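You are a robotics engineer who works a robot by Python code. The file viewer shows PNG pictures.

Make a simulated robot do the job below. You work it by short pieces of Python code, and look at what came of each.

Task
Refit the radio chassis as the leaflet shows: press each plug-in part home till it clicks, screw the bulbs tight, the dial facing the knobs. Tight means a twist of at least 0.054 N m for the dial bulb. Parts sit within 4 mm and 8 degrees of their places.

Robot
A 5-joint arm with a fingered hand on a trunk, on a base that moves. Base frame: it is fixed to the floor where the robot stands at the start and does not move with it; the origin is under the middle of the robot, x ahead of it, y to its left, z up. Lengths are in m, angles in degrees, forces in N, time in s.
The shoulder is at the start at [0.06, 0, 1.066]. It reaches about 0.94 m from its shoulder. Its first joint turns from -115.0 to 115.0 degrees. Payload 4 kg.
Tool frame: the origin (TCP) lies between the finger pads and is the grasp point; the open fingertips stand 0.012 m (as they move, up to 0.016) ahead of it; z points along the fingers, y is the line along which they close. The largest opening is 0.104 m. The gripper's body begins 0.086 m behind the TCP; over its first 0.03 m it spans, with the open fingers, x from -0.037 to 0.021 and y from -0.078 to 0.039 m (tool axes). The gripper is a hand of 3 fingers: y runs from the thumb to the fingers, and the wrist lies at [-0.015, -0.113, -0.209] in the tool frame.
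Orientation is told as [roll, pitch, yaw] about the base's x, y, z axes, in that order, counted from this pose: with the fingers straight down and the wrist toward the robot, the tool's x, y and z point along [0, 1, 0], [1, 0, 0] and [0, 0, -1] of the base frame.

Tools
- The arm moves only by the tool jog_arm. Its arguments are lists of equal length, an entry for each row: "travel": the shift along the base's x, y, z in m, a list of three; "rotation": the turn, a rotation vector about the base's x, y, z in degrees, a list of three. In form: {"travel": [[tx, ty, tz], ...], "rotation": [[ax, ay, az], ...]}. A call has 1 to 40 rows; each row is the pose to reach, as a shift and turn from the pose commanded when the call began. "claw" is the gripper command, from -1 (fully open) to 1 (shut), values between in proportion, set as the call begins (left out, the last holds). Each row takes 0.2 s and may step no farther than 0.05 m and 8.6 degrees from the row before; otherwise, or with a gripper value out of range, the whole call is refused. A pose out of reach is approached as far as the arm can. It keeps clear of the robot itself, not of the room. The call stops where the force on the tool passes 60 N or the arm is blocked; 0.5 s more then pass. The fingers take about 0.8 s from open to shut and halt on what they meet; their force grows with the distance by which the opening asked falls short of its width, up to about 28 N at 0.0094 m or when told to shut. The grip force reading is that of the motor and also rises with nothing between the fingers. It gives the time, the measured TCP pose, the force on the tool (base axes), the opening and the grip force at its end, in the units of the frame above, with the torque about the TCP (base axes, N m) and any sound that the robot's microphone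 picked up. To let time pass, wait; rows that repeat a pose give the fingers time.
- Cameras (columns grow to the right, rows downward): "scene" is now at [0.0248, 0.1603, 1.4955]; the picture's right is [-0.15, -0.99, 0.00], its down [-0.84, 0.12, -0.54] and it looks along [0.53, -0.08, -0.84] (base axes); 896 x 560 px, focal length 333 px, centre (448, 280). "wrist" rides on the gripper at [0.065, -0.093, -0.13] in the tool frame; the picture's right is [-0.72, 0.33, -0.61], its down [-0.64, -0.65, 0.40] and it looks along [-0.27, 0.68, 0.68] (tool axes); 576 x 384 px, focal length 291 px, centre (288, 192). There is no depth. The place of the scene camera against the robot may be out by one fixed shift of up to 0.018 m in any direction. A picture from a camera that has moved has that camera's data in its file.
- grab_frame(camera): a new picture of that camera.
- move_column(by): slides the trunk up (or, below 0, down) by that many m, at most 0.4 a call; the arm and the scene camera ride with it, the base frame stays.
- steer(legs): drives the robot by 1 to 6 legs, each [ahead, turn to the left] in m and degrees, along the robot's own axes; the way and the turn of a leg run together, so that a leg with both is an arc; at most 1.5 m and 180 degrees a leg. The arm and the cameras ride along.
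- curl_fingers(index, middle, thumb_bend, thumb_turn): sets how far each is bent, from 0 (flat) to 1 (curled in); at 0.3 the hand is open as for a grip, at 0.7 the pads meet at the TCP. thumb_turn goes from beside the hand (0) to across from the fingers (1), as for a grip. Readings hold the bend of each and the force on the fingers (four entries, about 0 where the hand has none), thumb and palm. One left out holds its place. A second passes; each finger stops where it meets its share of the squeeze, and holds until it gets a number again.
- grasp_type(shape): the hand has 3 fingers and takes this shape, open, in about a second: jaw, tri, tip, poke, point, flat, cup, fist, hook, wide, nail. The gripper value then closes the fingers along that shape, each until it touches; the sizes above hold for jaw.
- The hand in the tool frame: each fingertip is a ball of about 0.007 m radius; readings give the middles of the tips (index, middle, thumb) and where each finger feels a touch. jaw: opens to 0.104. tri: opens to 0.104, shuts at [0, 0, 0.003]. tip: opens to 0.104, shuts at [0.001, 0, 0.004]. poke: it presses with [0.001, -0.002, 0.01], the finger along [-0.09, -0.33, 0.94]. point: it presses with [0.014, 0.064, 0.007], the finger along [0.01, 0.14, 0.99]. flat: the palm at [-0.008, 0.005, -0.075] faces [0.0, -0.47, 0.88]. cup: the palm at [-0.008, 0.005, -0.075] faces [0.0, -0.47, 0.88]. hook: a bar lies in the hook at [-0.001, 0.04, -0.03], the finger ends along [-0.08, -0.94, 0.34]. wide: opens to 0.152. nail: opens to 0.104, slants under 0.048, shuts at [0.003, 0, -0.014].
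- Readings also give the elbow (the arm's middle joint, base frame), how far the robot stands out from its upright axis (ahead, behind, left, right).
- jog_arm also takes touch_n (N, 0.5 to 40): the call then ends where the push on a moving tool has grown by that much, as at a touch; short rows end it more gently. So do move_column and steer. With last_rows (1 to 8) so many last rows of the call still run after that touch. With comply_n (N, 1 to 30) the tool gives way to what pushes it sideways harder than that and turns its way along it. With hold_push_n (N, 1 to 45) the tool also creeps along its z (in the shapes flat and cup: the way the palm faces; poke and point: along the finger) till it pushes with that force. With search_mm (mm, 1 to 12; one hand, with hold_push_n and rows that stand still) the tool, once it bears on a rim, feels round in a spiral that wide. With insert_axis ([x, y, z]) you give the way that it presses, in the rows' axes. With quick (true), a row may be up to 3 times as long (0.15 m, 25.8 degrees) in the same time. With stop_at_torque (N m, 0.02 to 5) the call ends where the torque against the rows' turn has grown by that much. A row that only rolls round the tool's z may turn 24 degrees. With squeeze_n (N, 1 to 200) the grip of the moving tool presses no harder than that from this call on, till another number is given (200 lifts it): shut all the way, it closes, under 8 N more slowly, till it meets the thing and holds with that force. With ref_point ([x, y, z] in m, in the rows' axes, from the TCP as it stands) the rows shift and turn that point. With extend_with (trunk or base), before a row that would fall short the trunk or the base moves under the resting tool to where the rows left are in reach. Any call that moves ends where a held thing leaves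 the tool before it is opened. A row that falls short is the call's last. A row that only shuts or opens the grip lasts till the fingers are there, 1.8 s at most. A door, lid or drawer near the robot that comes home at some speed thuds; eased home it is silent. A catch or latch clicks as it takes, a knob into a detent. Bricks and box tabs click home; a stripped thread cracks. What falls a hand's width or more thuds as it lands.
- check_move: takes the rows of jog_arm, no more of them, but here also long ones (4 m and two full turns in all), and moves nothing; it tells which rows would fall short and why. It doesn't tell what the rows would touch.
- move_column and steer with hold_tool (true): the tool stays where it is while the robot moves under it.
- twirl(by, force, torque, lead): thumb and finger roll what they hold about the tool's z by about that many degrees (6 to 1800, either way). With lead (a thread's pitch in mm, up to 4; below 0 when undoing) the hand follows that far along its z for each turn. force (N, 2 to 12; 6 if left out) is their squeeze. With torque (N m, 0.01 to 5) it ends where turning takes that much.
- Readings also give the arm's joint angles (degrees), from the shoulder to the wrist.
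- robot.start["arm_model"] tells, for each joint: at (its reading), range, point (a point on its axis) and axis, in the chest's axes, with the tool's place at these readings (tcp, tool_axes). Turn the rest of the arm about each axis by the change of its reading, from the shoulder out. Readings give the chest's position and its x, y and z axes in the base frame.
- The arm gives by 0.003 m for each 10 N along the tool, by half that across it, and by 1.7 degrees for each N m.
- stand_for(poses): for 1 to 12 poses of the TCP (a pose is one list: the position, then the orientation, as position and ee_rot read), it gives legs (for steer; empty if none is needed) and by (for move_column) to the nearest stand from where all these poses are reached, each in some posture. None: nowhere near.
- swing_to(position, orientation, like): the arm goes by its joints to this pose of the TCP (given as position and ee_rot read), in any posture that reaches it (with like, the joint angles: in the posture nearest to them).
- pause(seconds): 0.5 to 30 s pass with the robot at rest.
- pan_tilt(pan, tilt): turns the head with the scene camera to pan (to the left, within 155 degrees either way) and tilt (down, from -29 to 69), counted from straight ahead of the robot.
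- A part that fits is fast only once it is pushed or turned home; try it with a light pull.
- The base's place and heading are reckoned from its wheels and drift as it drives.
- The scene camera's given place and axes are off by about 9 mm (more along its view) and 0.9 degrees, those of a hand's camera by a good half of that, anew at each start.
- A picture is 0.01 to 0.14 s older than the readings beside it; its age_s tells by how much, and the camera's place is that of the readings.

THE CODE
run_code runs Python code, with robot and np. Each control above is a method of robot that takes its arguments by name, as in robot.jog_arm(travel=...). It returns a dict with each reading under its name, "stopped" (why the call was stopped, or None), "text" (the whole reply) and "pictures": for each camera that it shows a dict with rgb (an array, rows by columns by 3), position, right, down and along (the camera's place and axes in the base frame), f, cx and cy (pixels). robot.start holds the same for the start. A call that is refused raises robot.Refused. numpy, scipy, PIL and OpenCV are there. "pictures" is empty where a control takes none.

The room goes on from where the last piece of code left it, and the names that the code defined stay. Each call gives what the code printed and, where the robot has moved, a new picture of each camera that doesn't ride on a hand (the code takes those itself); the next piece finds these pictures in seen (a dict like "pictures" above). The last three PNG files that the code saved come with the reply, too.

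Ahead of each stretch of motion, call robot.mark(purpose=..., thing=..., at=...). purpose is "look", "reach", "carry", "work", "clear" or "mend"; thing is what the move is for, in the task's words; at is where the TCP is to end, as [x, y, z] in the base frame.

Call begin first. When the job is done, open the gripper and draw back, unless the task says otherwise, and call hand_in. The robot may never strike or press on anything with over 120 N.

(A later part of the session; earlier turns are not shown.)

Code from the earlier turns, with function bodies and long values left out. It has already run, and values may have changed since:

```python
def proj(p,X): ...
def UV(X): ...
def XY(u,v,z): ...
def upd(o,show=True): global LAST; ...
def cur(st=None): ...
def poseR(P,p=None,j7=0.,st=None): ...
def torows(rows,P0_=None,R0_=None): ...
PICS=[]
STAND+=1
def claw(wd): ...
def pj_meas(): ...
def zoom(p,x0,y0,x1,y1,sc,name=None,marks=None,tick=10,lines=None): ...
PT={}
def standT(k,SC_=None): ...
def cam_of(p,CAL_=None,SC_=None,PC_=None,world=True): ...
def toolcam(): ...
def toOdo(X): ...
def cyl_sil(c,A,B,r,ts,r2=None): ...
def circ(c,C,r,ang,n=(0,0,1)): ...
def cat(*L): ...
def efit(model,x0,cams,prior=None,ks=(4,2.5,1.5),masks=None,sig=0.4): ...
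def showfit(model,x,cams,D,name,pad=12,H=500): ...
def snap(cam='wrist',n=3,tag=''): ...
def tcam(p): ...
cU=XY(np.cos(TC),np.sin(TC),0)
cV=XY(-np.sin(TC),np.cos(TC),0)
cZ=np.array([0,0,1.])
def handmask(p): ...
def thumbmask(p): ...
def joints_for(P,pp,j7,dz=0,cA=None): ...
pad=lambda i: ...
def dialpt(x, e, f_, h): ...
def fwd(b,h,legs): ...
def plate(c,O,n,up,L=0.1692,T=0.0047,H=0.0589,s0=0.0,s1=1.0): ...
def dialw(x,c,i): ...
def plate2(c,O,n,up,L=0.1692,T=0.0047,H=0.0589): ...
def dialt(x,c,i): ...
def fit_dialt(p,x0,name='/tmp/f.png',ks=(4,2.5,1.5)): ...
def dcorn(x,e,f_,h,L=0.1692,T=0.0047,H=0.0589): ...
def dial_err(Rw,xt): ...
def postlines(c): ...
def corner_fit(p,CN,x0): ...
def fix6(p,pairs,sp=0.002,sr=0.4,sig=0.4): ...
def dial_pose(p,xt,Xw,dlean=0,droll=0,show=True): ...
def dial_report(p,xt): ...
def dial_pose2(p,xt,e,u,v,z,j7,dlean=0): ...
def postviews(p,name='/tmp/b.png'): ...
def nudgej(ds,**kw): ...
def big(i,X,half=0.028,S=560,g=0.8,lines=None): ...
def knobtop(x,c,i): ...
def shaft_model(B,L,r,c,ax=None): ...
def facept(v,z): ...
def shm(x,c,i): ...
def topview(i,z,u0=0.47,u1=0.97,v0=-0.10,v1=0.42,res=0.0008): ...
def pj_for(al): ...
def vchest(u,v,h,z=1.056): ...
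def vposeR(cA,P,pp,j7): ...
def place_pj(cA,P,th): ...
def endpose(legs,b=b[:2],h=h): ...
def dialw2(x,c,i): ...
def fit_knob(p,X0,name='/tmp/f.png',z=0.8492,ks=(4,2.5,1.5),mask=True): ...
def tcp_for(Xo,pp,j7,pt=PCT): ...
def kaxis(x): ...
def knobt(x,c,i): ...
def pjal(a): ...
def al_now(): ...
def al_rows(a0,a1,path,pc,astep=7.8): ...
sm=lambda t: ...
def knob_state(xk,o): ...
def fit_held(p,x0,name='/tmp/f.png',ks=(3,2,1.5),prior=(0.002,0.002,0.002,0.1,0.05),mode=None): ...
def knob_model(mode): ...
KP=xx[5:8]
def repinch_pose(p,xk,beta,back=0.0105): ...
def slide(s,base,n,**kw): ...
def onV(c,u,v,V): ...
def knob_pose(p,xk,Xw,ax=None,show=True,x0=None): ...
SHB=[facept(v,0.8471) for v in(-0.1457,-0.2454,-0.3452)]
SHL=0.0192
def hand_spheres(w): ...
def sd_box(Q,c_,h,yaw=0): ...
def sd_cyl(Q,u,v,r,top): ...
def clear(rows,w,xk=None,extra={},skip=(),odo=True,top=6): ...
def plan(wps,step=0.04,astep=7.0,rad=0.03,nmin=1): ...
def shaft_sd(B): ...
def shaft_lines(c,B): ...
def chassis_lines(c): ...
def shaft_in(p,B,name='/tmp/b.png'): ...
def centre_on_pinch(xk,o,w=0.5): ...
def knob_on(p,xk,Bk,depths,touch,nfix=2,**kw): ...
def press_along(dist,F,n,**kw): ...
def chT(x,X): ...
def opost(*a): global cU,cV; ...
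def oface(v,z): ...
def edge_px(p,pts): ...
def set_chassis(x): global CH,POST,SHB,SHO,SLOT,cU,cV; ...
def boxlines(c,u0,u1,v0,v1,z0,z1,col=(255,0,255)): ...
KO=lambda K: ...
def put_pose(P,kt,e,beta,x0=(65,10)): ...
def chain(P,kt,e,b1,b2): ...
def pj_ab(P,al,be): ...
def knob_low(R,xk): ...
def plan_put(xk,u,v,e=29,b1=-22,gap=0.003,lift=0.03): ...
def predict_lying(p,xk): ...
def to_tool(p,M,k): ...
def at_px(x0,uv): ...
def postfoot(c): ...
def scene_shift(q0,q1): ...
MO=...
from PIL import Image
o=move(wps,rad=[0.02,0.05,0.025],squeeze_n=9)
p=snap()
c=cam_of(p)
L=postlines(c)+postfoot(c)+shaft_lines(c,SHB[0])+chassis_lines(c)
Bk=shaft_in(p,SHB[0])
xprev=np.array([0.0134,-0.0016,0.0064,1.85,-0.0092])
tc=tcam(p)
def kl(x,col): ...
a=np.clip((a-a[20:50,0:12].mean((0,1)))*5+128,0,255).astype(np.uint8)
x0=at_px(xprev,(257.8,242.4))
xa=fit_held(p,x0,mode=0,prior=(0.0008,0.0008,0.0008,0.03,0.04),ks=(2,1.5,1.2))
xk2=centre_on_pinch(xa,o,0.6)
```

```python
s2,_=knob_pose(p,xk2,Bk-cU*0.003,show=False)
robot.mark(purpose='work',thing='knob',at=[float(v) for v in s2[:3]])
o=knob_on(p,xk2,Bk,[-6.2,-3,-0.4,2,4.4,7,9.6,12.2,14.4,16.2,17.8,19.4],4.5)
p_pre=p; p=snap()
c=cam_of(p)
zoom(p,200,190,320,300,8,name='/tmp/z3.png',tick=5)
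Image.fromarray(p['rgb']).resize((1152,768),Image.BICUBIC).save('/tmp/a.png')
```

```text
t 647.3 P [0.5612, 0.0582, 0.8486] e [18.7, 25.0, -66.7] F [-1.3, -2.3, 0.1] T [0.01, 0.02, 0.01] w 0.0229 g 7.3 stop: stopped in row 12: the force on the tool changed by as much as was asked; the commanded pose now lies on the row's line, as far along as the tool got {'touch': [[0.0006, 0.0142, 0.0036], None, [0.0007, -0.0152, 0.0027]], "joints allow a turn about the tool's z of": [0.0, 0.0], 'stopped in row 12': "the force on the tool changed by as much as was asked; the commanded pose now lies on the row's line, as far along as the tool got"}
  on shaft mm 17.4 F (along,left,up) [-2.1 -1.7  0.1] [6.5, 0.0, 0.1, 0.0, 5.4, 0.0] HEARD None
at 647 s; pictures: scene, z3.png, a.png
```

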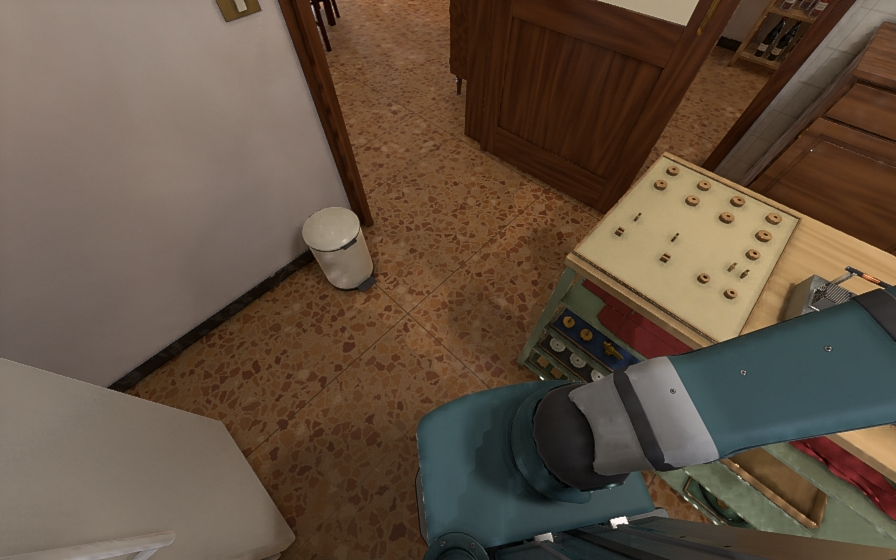

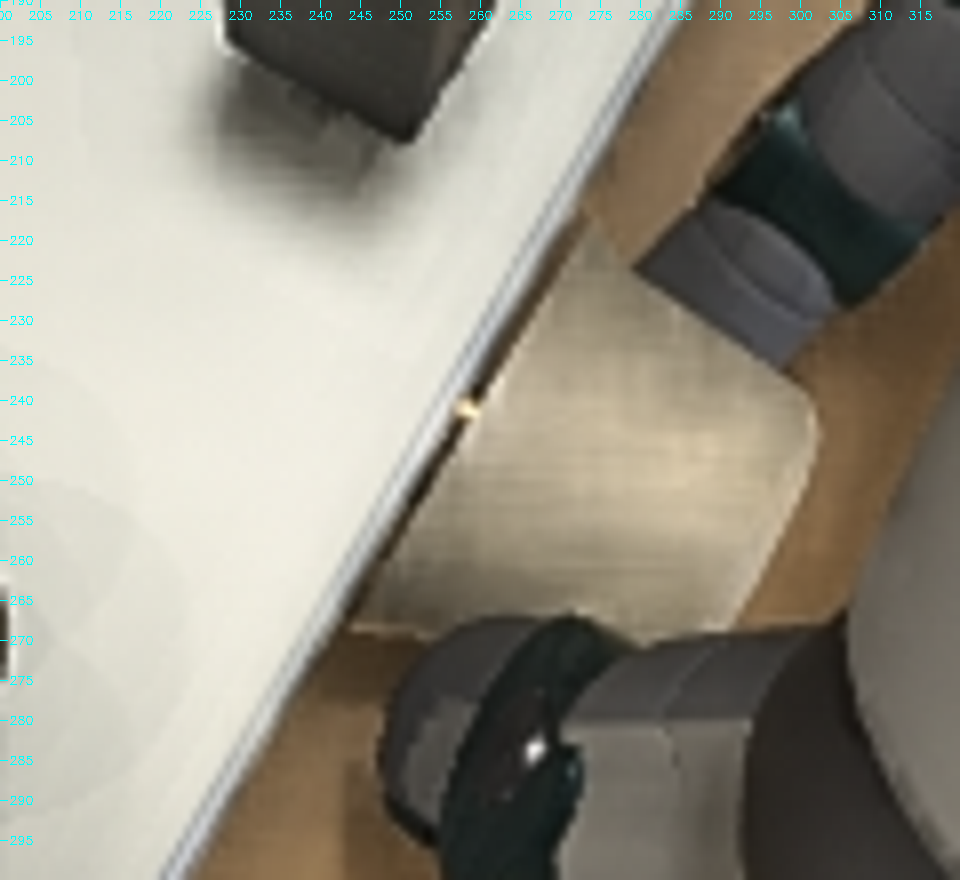

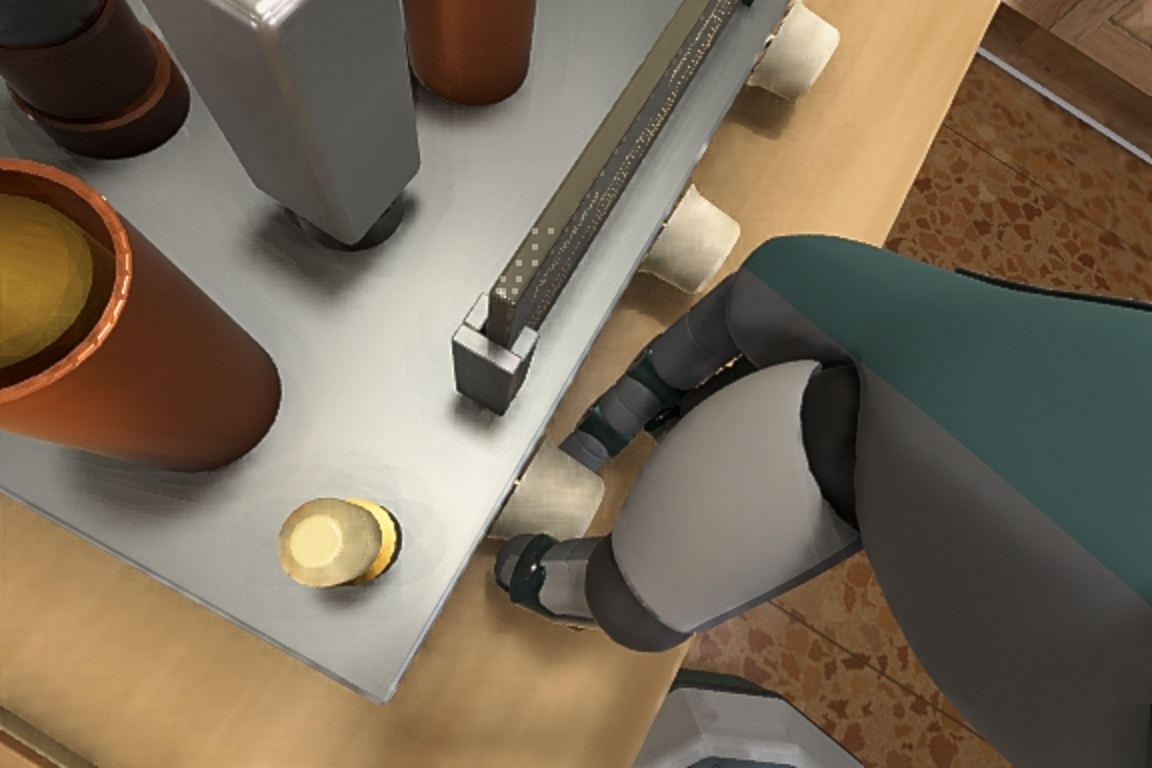

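```python
c=cam_of(p)
L=postlines(c)+postfoot(c)
for k in [('bo','o','B'),('fo','o','B'),('fo','e','F'),('fi','e','F'),('fo','e','0'),('fo','o','0')]:
    print(k,proj(c,chT(CH,opost('L',*k))).round(1))
print(proj(c,chT(CH,oface(-0.0875,0.8702))))
zoom(p,215,145,285,215,12,name='/tmp/z1.png',lines=L,tick=5)
zoom(p,165,315,235,365,12,name='/tmp/z2.png',lines=L,tick=5)
zoom(p,305,0,430,160,6,name='/tmp/z3.png',tick=10)
```

```text
('bo', 'o', 'B') [234.3 168.7]
('fo', 'o', 'B') [264.4 186. ]
('fo', 'e', 'F') [277.1 166.2]
('fi', 'e', 'F') [269.8 162. ]
('fo', 'e', '0') [268.3 188.9]
('fo', 'o', '0') [257.5 207. ]
[199.2648 347.6913]
at 647 s; pictures: z1.png, z2.png, z3.png
```

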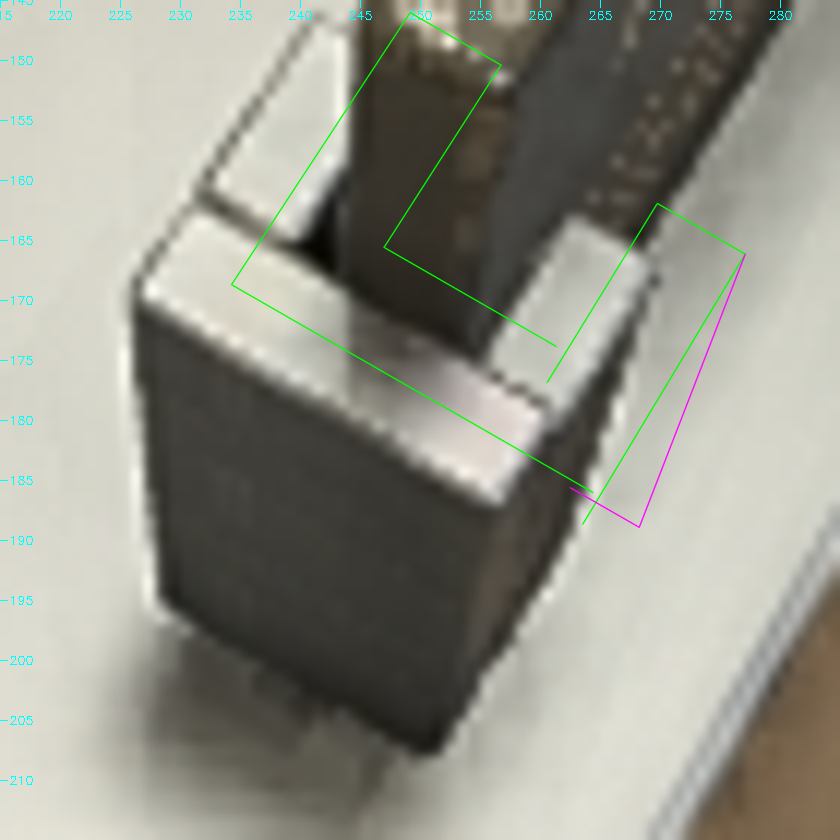

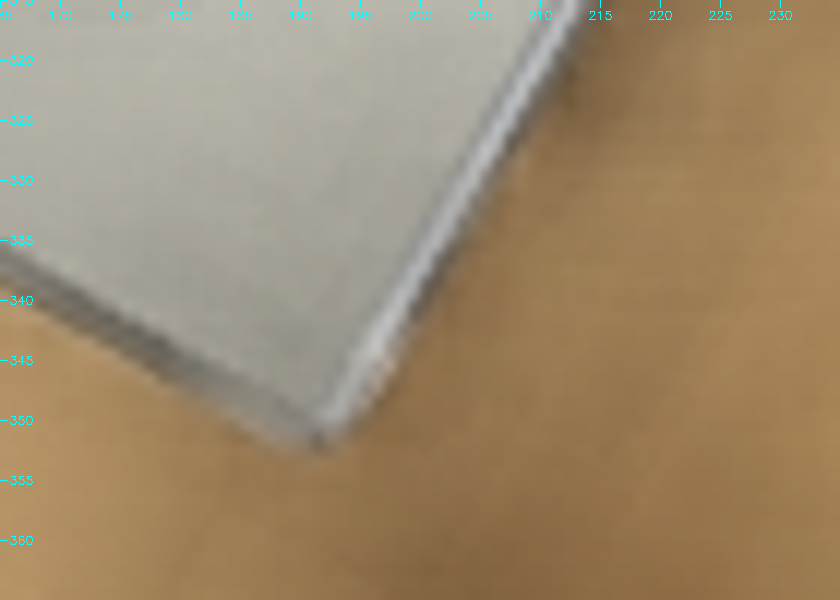

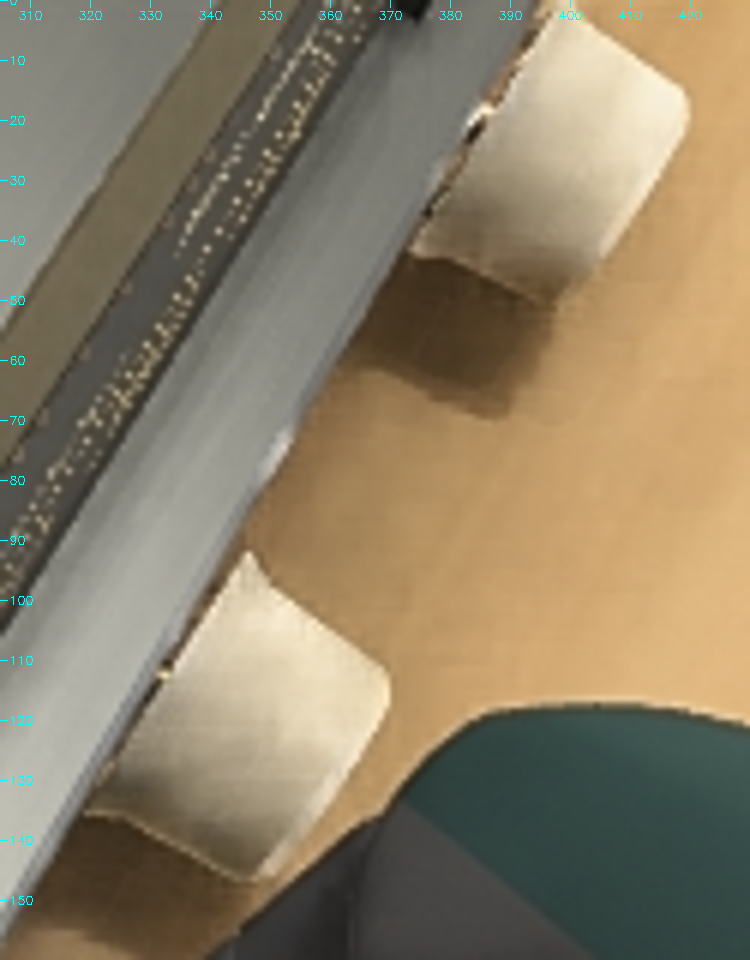

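```python
fix6(p,[(chT(CH,opost('L','bo','o','B')),(226.2,169.3)),(chT(CH,opost('L','fo','o','B')),(257.0,187.2)),(chT(CH,opost('L','fo','e','F')),(269.8,167.0)),(chT(CH,opost('L','fi','e','F')),(262.5,162.6)),(chT(CH,opost('L','fo','o','0')),(251.2,208.4)),(chT(CH,oface(-0.0875,0.8702)),(192.8,353.0))],sp=0.003,sr=0.6)
c=cam_of(p)
def km(B):
    def m(x,c,i):
        k=cU*np.cos(x[3])+cV*np.sin(x[3]); C=B-cU*x[0]+cV*x[1]+cZ*x[2]
        return cat(circ(c,C,0.0171,np.arange(-78,79,6),k),circ(c,C-k*KP[2],KP[0]-0.0003,np.arange(-70,71,10),k),cyl_sil(c,C-k*0.020,C-k*0.004,KP[0],np.linspace(0.08,0.9,7),KP[1]))
    return m
for i in range(3):
    m=km(SHB[i]); x,D=efit(m,[0.003,0,0,0],[c],prior=[0.002,0.001,0.0005,0.04],ks=(2.5,1.5,1.2),masks=[thumbmask(p)]); showfit(m,x,[c],D,'/tmp/k%d.png'%i,pad=14,H=420)
    print(i,'gap mm %.1f side %.1f up %.1f yaw %.1f'%(x[0]*1e3,x[1]*1e3,x[2]*1e3,np.degrees(x[3])))
```

```text
fix6 mm [-1.4 -1.4 -1.7] deg [-0.46  0.14 -0.67] res [-0.1  0.4  0.  -0.1  0.2 -0.2 -0.  -0.1  0.1  0.1 -0.2 -0.1]
  efit n 34 rms px 0.36 x [ 0.0021 -0.0005  0.0004 -0.0522] sd mm [0.05 0.15 0.46 5.13]
0 gap mm 2.1 side -0.5 up 0.4 yaw -3.0
  efit n 51 rms px 0.38 x [ 0.0037 -0.0002  0.0008 -0.0547] sd mm [0.06 0.3  0.38 5.92]
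1 gap mm 3.7 side -0.2 up 0.8 yaw -3.1
  efit n 47 rms px 0.42 x [ 0.0052 -0.0013  0.0005 -0.0457] sd mm [ 0.14  0.5   0.36 10.84]
2 gap mm 5.2 side -1.3 up 0.5 yaw -2.6
at 647 s; pictures: k0.png, k1.png, k2.png
```

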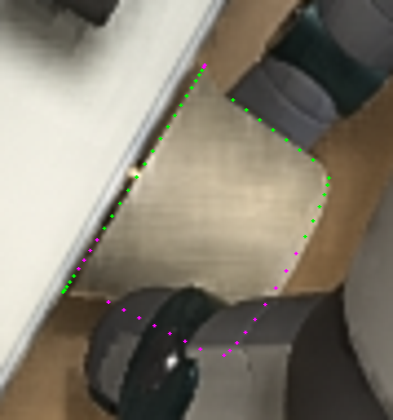

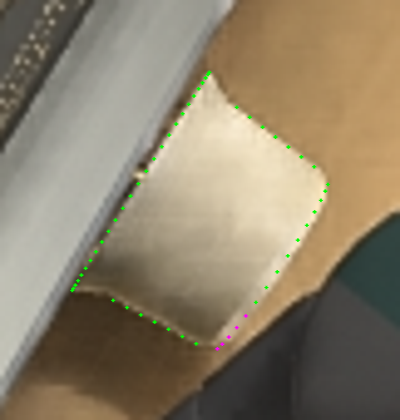

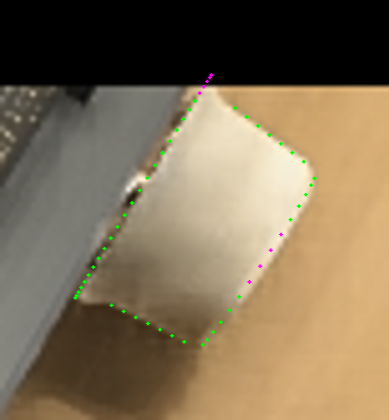

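```python
from scipy.ndimage import map_coordinates
import cv2
img=p['rgb'].astype(float)
out=[]
for i in range(3):
    for dv in (-0.028,0.028):
        B=SHB[i].copy(); B[2]=0.8685
        offs=np.arange(-8,12,0.25)*1e-3
        prof=[]
        for e in np.linspace(-0.005,0.005,7):
            uv=proj(c,np.array([B+cV*(dv+e)-cU*a for a in offs]))
            prof.append([map_coordinates(img[...,ch],[uv[:,1],uv[:,0]],order=1,mode='nearest') for ch in range(3)])
        prof=np.mean(prof,0); red=(prof[0]-prof[2])/(prof.sum(0)/3+5)
        lo,hi=red[:12].mean(),red[-20:].mean(); j=np.argmax(red>(lo+hi)/2)
        print(i,dv,'edge at mm %.2f'%(offs[j]*1e3),uv[j].round(0),round(lo,2),round(hi,2))
```

```text
0 -0.028 edge at mm 1.00 [281. 199.] 0.05 0.26
0 0.028 edge at mm 0.50 [224. 299.] 0.07 0.51
1 -0.028 edge at mm 2.50 [355.  70.] 0.06 0.58
1 0.028 edge at mm 1.75 [317. 137.] 0.06 0.4
2 -0.028 edge at mm -3.50 [400. -27.] 0.34 0.59
2 0.028 edge at mm 2.50 [380.  26.] 0.07 0.26
at 647 s; pictures: none, as the robot has not moved
```

```python
P_,R_=cur(); p0,j0=pj_meas(); Rz,t=standT(STAND); print(UV(Rz@P_+t),p0,j0)
tcm=toolcam()
def camat(P,R):
    Pw=Rz@P+t; Rw=Rz@R
    return dict(position=Pw+Rw@tcm['position'],right=Rw@tcm['right'],down=Rw@tcm['down'],along=Rw@tcm['along'],f=291,cx=288,cy=192)
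print({k:UV(v).round(3) for k,v in PT.items()} if 'PT' in globals() else None)
```

```text
[ 0.5407 -0.1496  0.8493] 69.9590454222916 58.580914333808735
{'B1': array([0.635, 0.082, 0.864]), 'B2': array([0.634, 0.023, 0.864]), 'BLK': array([ 0.701, -0.303,  0.882]), 'BLU': array([ 0.699, -0.239,  0.882]), 'BR': array([ 0.697, -0.177,  0.882]), 'C1': array([0.864, 0.109, 0.907]), 'C2': array([0.862, 0.019, 0.907]), 'G': array([ 0.641, -0.375,  0.882]), 'K1': array([0.821, 0.206, 0.85 ]), 'K2': array([0.748, 0.176, 0.85 ]), 'K3': array([0.555, 0.036, 0.85 ]), 'L1': array([ 0.577, -0.117,  0.884]), 'L2': array([ 0.585, -0.381,  0.884]), 'RED': array([ 0.736, -0.371,  0.922]), 'S1': array([0.75 , 0.099, 0.895]), 'S2': array([0.591, 0.105, 0.895]), 'W1': array([ 0.631, -0.187,  0.882]), 'W2': array([ 0.635, -0.311,  0.882]), 'Y1': array([ 0.629, -0.125,  0.882]), 'Y2': array([ 0.633, -0.249,  0.882]), 'cBL': array([ 0.771, -0.084,  0.869]), 'cFL': array([ 0.553, -0.092,  0.869]), 'cFR': array([ 0.563, -0.408,  0.869]), 'cap': array([0.943, 0.108, 0.904]), 'dialL': array([0.633, 0.317, 0.888]), 'dialR': array([0.63 , 0.148, 0.888]), 'eye': array([0.942, 0.018, 0.909]), 'plug': array([0.782, 0.021, 0.858]), 'rodL': array([0.707, 0.295, 0.845]), 'rodR': array([0.705, 0.167, 0.845]), 'vbig': array([0.947, 0.287, 0.943]), 'vbr': array([0.946, 0.197, 0.923]), 'vy1': array([0.867, 0.289, 0.899]), 'vy2': array([0.866, 0.199, 0.899]), 'pLf': array([ 0.764, -0.113,  0.926]), 'pLn': array([ 0.75 , -0.114,  0.926]), 'pRf': array([ 0.766, -0.213,  0.926]), 'pRn': array([ 0.753, -0.213,  0.926]), 'fLf': array([ 0.765, -0.274,  0.887]), 'fLn': array([ 0.751, -0.274,  0.887]), 'fRf': array([ 0.766, -0.302,  0.887]), 'fRn': array([ 0.752, -0.302,  0.887]), 'fuse': array([0.708, 0.031, 0.845]),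 'D1': array([ 0.631, -0.187,  0.949]), 'D2': array([ 0.635, -0.311,  0.949]), 'T1': array([ 0.63 , -0.125,  0.941])}
at 647 s; pictures: none, as the robot has not moved
```

```python
pts=np.array([XY(u_,v_,z_) for u_,v_,z_ in [(0.555,-0.09,0.82),(0.56,-0.41,0.82),(0.535,-0.345,0.847),(0.53,-0.15,0.847),(0.79,-0.08,0.87),(0.80,-0.40,0.87),(0.775,-0.11,0.94),(0.775,-0.21,0.94),(0.645,-0.12,0.95),(0.72,-0.18,0.98),(0.72,-0.24,0.96),(0.755,-0.37,0.93)]])
hm=handmask(p); print(hm.shape,hm.dtype,hm.mean())
hm_=hm>0
if hm_[5,5]: hm_=~hm_
from scipy.ndimage import distance_transform_edt
free=~hm_; free[0]=free[-1]=False; free[:,0]=free[:,-1]=False; DT=distance_transform_edt(free)
res=[]
for u_ in (0.44,0.46,0.48,0.50):
  for v_ in (-0.22,-0.19,-0.16,-0.13,-0.10):
    for z_ in (0.94,0.97,1.0,1.03):
      for pp in (50,55,60,65,70):
        for j in (50,58,66,74):
            P=toOdo(XY(u_,v_,z_)); cc=camat(P,poseR(P,pp,j)); uv=proj(cc,pts)
            ins=(uv[:,0]>0)&(uv[:,0]<575)&(uv[:,1]>0)&(uv[:,1]<383)
            if not ins.all(): continue
            m=DT[uv[:,1].astype(int),uv[:,0].astype(int)].min()
            if m>6: res.append((np.linalg.norm(P-P_)*1000+2*abs(pp-p0)+2*abs(j-j0),m,u_,v_,z_,pp,j))
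res.sort()
for r in res[:12]: print(np.round(r,2),joints_for(toOdo(XY(*r[2:5])),r[5],r[6]))
```

```text
(384, 576) bool 0.2781032986111111
[184.96  10.     0.48  -0.1    0.97  50.    58.  ] (array([ 89.7,   4.3, 133.7,   2.1,  58. ]), np.float64(0.0))
[200.96  13.     0.48  -0.1    0.97  50.    50.  ] (array([ 89.5,   4.4, 132.7,   2.8,  50. ]), np.float64(0.0))
[210.47   7.     0.46  -0.1    0.97  50.    50.  ] (array([ 91.1,   2. , 135.7,   2.3,  50. ]), np.float64(0.0))
[210.83   7.81   0.5   -0.1    1.    55.    50.  ] (array([ 88.1,   4.8, 123.9,  16.3,  50. ]), np.float64(0.0))
[210.91  13.89   0.48  -0.1    1.    50.    58.  ] (array([ 89.7,   0.6, 131.8,   7.6,  58. ]), np.float64(0.0))
[216.91   8.     0.48  -0.1    1.    55.    50.  ] (array([ 89.5,   2.2, 127. ,  15.8,  50. ]), np.float64(0.0))
[219.04  12.     0.46  -0.1    1.    50.    58.  ] (array([ 91.2,  -2. , 134.8,   7.3,  58. ]), np.float64(0.0))
[222.79   7.81   0.5   -0.1    1.03  55.    58.  ] (array([ 88.3,   1.7, 122.6,  20.8,  58. ]), np.float64(0.0))
[223.3    7.81   0.5   -0.13   1.03  60.    50.  ] (array([ 90.9,   6.7, 114.2,  29.1,  50. ]), np.float64(0.0))
[224.58   8.06   0.48  -0.1    1.    50.    66.  ] (array([ 89.7,   0.4, 132.8,   6.9,  66. ]), np.float64(0.0))
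[226.91   9.9    0.48  -0.1    1.    50.    50.  ] (array([ 89.5,   0.9, 130.9,   8.3,  50. ]), np.float64(0.0))
[228.01  15.81   0.48  -0.1    1.03  55.    58.  ] (array([ 89.7,  -1. , 125.6,  20.4,  58. ]), np.float64(0.0))
at 647 s; pictures: none, as the robot has not moved
```

```python
def knobobst(B):
    b=UV(B); ua=UV(cU)
    def g(Q):
        d=Q-b; a=-(d@ua); r=np.linalg.norm(d+np.outer(a,ua),axis=1)
        rad=np.where(a<0.006,0.0171,0.0155-(a-0.006)*0.08); dr=r-rad; da=np.maximum(a-0.025,0.002-a)
        return np.where((dr>0)&(da>0),np.hypot(dr,da),np.maximum(dr,da))
    return g
MO['knobL']=knobobst(SHB[0])
sh=Rz.T@(-cV*0.0007+cZ*0.0005)
Pend=toOdo(XY(0.50,-0.10,1.0))
wps=[(P_+sh+Rz.T@(-cU*0.034+cZ*0.003),p0,j0),(Pend,55,50)]
rows=plan(wps,rad=[0.016],step=0.025); print(len(rows))
for j in range(0,5): clear(rows[j:j+1],0.037,None,MO,top=4)
clear(rows,0.037,None,MO,top=8)
robot.mark(purpose='clear',thing='knob',at=[float(v) for v in Pend])
o=upd(robot.jog_arm(travel=[[float(v) for v in sh]],rotation=[[0,0,0]],claw=claw(0.037)))
print(o['finger forces'],o['fingertips'])
p=snap(); zoom(p,200,190,320,300,8,name='/tmp/z3.png',tick=5)
```

```text
10
  clearance [('bench', np.float64(4.0), 'index', 0), ('knobM', np.float64(11.3), 'index', 0), ('knobL', np.float64(13.7), 'middle', 0), ('chassis', np.float64(13.8), 'index', 0)]
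  clearance [('bench', np.float64(6.3), 'index', 0), ('knobL', np.float64(17.8), 'index', 0), ('knobM', np.float64(18.1), 'index', 0), ('chassis', np.float64(29.5), 'thumb', 0)]
  clearance [('knobL', np.float64(19.9), 'index', 0), ('bench', np.float64(24.5), 'index', 0), ('knobM', np.float64(34.9), 'index', 0), ('chassis', np.float64(40.3), 'index', 0)]
  clearance [('knobL', np.float64(23.6), 'index', 0), ('chassis', np.float64(39.9), 'index', 0), ('bench', np.float64(47.2), 'index', 0), ('posts', np.float64(49.3), 'index', 0)]
  clearance [('knobL', np.float64(37.8), 'index', 0), ('chassis', np.float64(46.5), 'index', 0), ('posts', np.float64(48.7), 'index', 0), ('dial', np.float64(52.7), 'index', 0)]
  clearance [('bench', np.float64(4.0), 'index', 0), ('knobM', np.float64(11.3), 'index', 0), ('knobL', np.float64(13.7), 'middle', 0), ('chassis', np.float64(13.8), 'index', 0), ('posts', np.float64(26.1), 'index', 0), ('L1', np.float64(28.6), 'thumb', 0), ('dial', np.float64(30.1), 'index', 0), ('row', np.float64(70.1), 'thumb', 0)]
t 648.6 P [0.5615, 0.0586, 0.8486] e [18.8, 25.0, -66.6] F [1.2, -0.3, -0.6] T [-0.01, -0.01, -0.01] w 0.0383 g 0.1 stop: None {"joints allow a turn about the tool's z of": [0.0, 0.0]}
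[0.0, 0.1, 0.0, 0.0, 0.1, 0.0] [[-0.0001, 0.0259, 0.0042], [-0.0088, -0.0047, -0.0484], [0.0, -0.026, 0.0032]]
at 649 s; pictures: scene, z3.png
```

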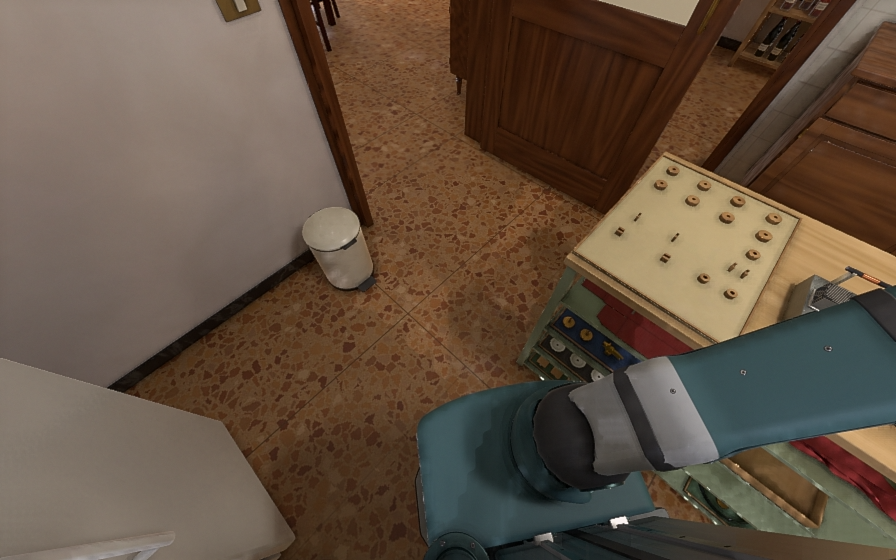

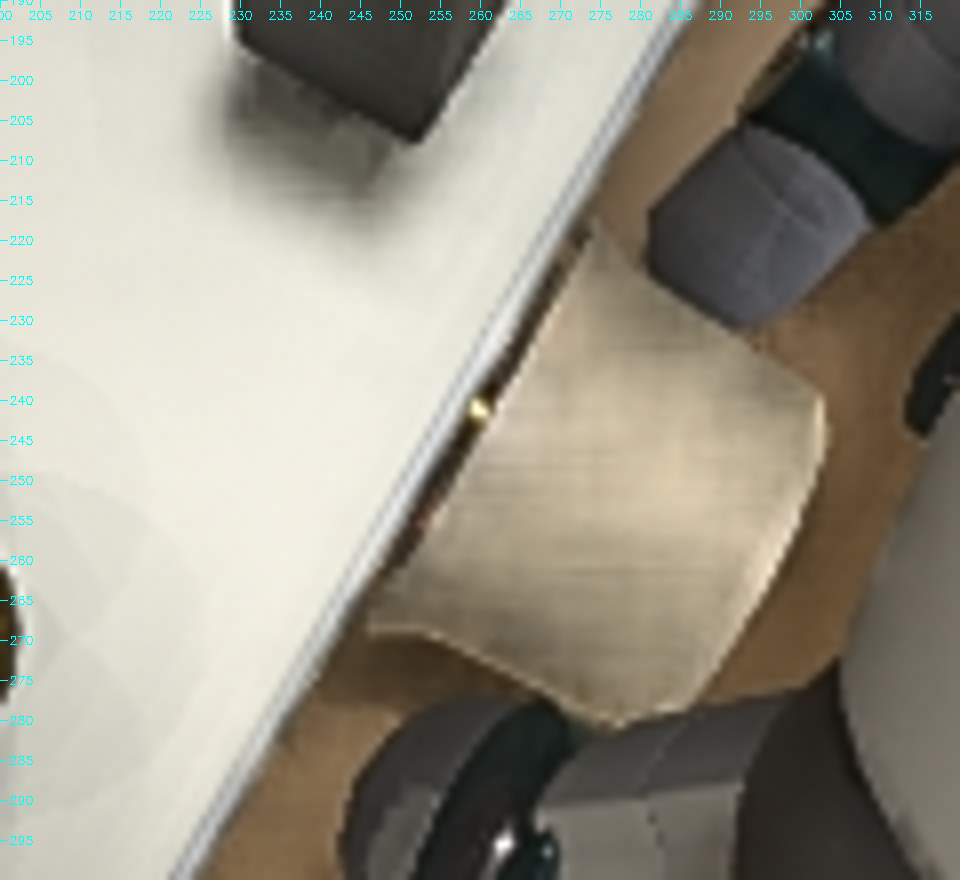

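```python
P_,R_=cur(); p0,j0=pj_meas()
wps=[(P_+Rz.T@(-cU*0.034+cZ*0.003),p0,j0),(Pend,55,50)]
rows=plan(wps,rad=[0.016],step=0.025); R0_=poseR(P_,p0,j0)
clear(rows[4:],0.104,None,MO,top=6)
print(robot.check_move(**torows(rows,P_,R0_))['text'])
o=upd(robot.jog_arm(**torows(rows[:5],P_,R0_)))
o=upd(robot.jog_arm(**torows(rows[5:],*rows[4]),claw=-1))
p=snap(n=5)
Image.fromarray(p['rgb']).resize((1440,960),Image.BICUBIC).save('/tmp/a.png')
```

```text
clearance [('knobM', np.float64(13.6), 'index', 0), ('chassis', np.float64(32.9), 'index', 0), ('posts', np.float64(38.9), 'index', 2), ('dial', np.float64(40.4), 'index', 2), ('bench', np.float64(47.1), 'index', 0), ('knobL', np.float64(61.3), 'index', 0)]
every row is in reach
fingertips at the last pose, as now bent (base frame): [[0.522, 0.072, 0.993], [0.484, 0.07, 1.04], [0.492, 0.114, 1.004]]
t 650.1 P [0.5201, 0.0659, 0.9138] e [22.3, 19.9, -62.9] F [-0.2, -0.2, -0.6] T [-0.02, 0.02, -0.04] w 0.0379 g 0.2 stop: None {"joints allow a turn about the tool's z of": [0.0, 0.0]}
t 651.5 P [0.5056, 0.0906, 1.0011] e [26.5, 11.4, -54.9] F [0.1, 0.6, -0.4] T [-0.01, -0.02, -0.01] w 0.104 g 0.0 stop: None {"joints allow a turn about the tool's z of": [0.0, 0.0]}
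at 652 s; pictures: scene, a.png
```

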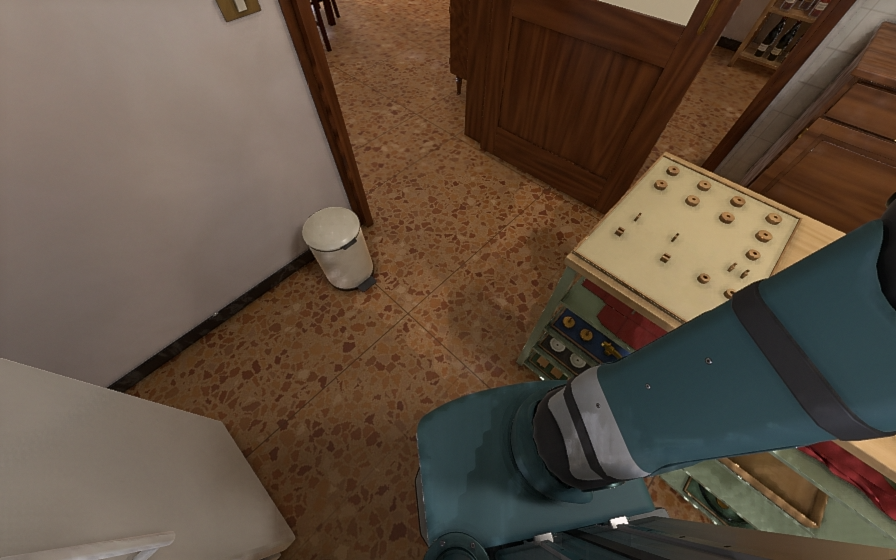

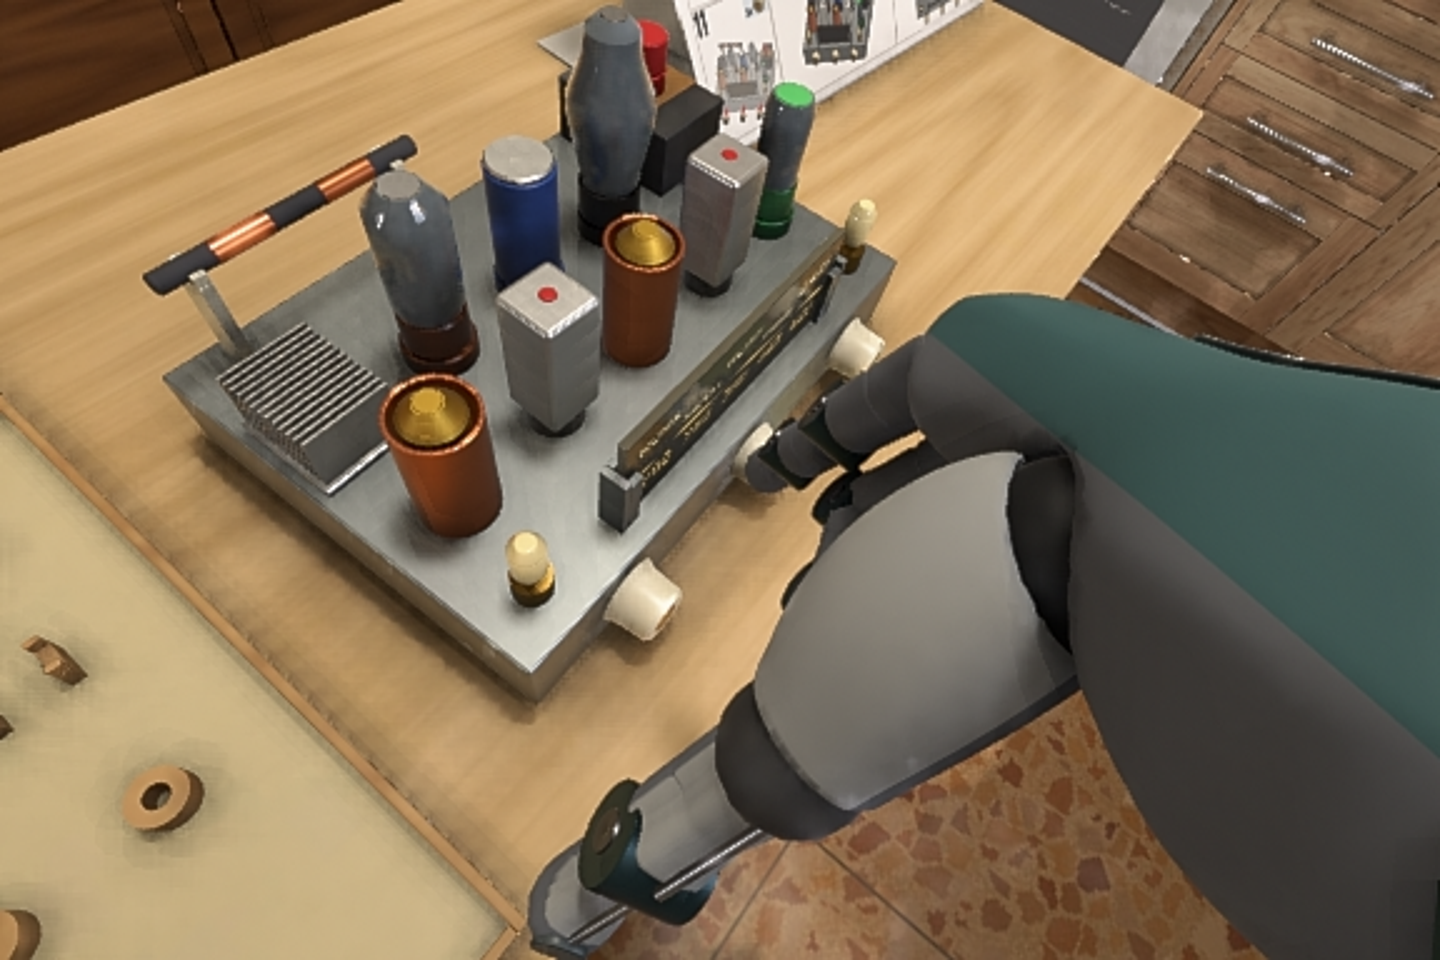

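```python
print([(q['id'],q['cam'],q['tag']) for q in PICS if q['tag']][:60]); print(len(PICS))
import os,glob
print(sorted(os.path.basename(f) for f in glob.glob('/tmp/*.png')))
zoom(p,130,0,370,200,6,name='/tmp/z1.png',tick=20)
sheet=Image.new('RGB',(1440,960))
for i,q in enumerate(PICS[:20]):
    sheet.paste(Image.fromarray(q['rgb']).resize((288,192)),((i%5)*288,(i//5)*200))
sheet.save('/tmp/sheet.png')
```

```text
[(0, 'scene', 'start'), (1, 'wrist', 'start'), (2, 'scene', 'unfolded'), (3, 'wrist', 'leaflet'), (4, 'scene', 'turned'), (5, 'wrist', 'ov0'), (6, 'wrist', 'ov1'), (7, 'scene', 'ov1'), (8, 'wrist', 'ov2'), (9, 'scene', 'ov2'), (10, 'wrist', 'ov3'), (11, 'wrist', 'rod hover'), (12, 'wrist', 'rod hover b'), (13, 'wrist', 'rod pre'), (14, 'wrist', 'rod gripped'), (15, 'wrist', 'rod gripped2'), (16, 'wrist', 'rod lifted'), (17, 'wrist', 'rod over posts'), (18, 'wrist', 'rod just over'), (19, 'wrist', 'rod pressed'), (20, 'wrist', 'after slip'), (21, 'wrist', 'rod lowered'), (22, 'wrist', 'rod at bench'), (23, 'wrist', 'rod on bench'), (24, 'wrist', 'rod over again'), (25, 'wrist', 'rod regrip'), (26, 'wrist', 'nail'), (27, 'wrist', 'nail lifted'), (28, 'wrist', 'rod over 3'), (29, 'wrist', 'rod seated?'), (30, 'wrist', 'rod done'), (31, 'wrist', 'fuse high'), (32, 'wrist', 'fuse pre'), (33, 'wrist', 'fuse gripped'), (34, 'wrist', 'fuse over'), (35, 'wrist', 'fuse just over'), (36, 'wrist', 'fuse seated?'), (37, 'wrist', 'fuse seated?'), (38, 'wrist', 'fuse seated?'), (39, 'wrist', 'fuse pull'), (40, 'wrist', 'fuse pull2'), (41, 'wrist', 'fuse mouth'), (42, 'wrist', 'fuse released'), (43, 'wrist', 'fuse above'), (44, 'wrist', 'fuse pressed'), (45, 'wrist', 'fuse done'), (46, 'wrist', 'lane tray'), (47, 'wrist', 'facing'), (48, 'scene', 'facing'), (49, 'wrist',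 'facing chassis'), (50, 'scene', 'facing'), (51, 'wrist', 'cap pre'), (52, 'wrist', 'cap gripped'), (53, 'wrist', 'cap over'), (54, 'wrist', 'cap in mouth'), (55, 'wrist', 'cap pulled'), (56, 'wrist', 'plug pre'), (57, 'wrist', 'plug gripped'), (58, 'wrist', 'plug over'), (59, 'wrist', 'plug in')]
213
['a.png', 'b.png', 'c.png', 'f.png', 'k0.png', 'k1.png', 'k2.png', 'last.png', 'z.png', 'z1.png', 'z2.png', 'z3.png', 'z4.png']
at 652 s; pictures: z1.png, sheet.png
```

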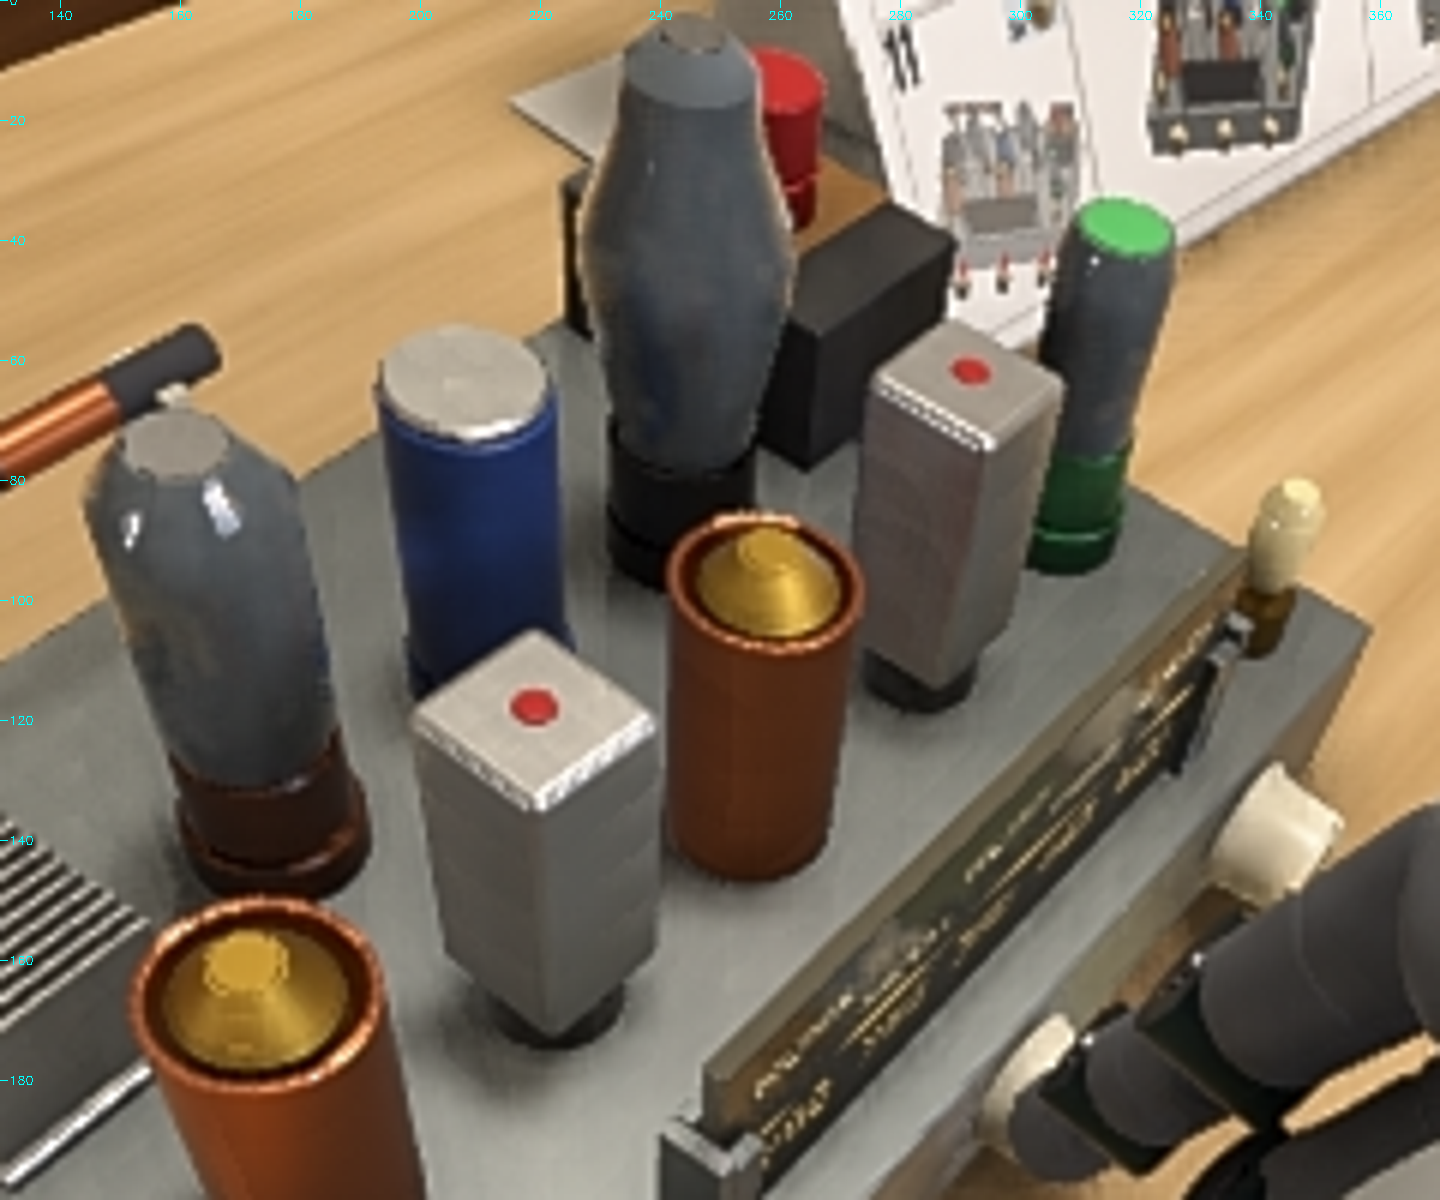

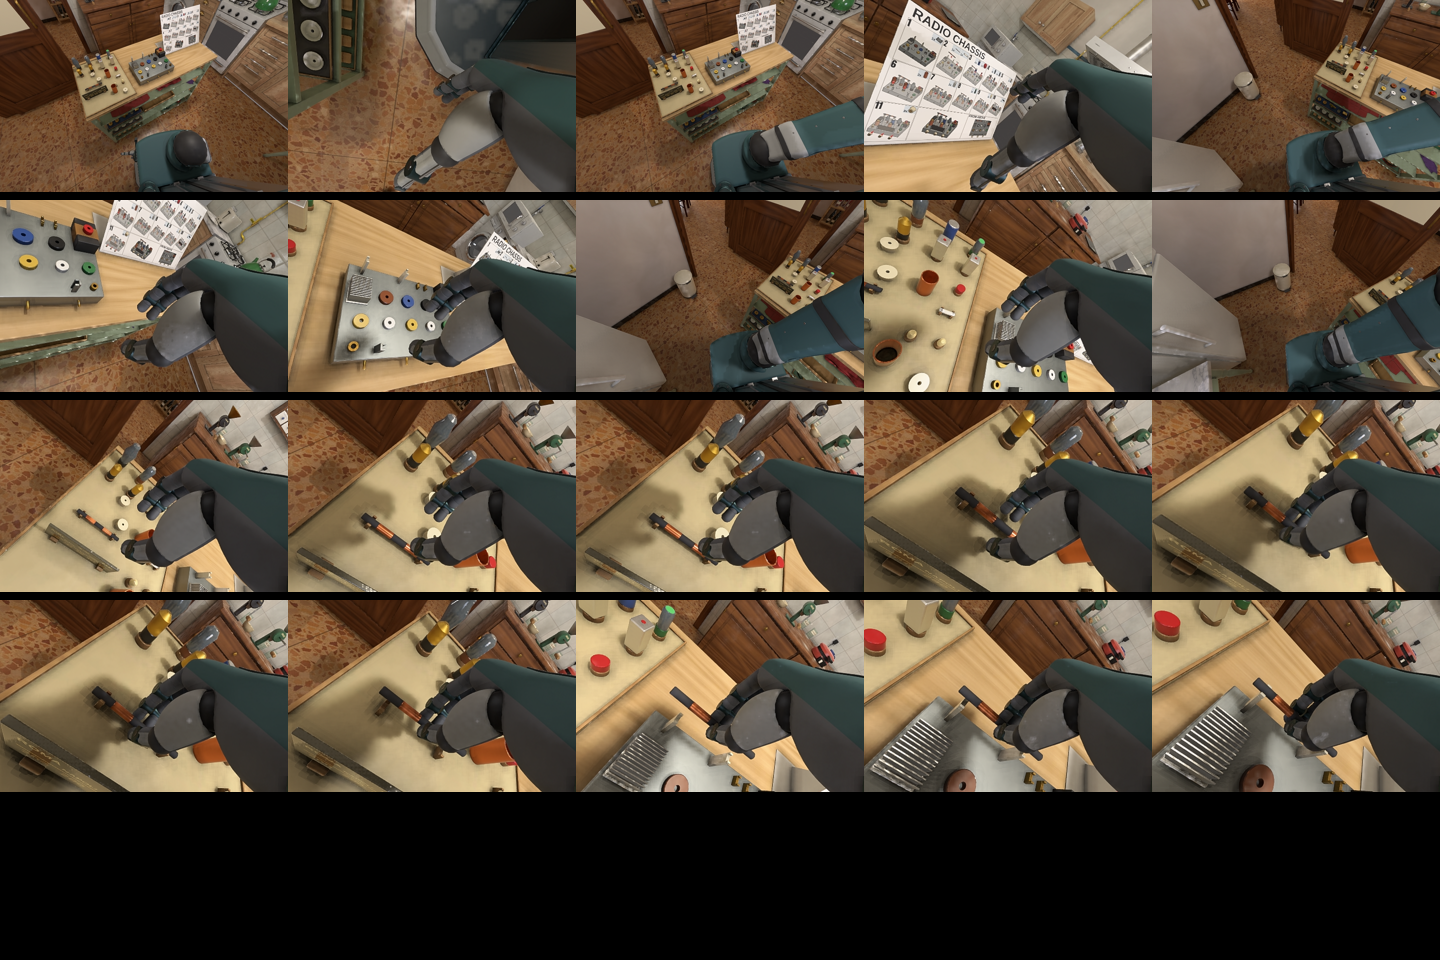

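```python
zoom(PICS[3],0,200,280,300,5,name='/tmp/z1.png',tick=20)
zoom(PICS[5],210,0,430,140,6,name='/tmp/z2.png',tick=20)
print(UV(Rz@cur()[0]+t),CH)
```

```text
[ 0.4991 -0.103   1.0004] [0.0171 0.0019 0.0585]
at 652 s; pictures: z1.png, z2.png
```

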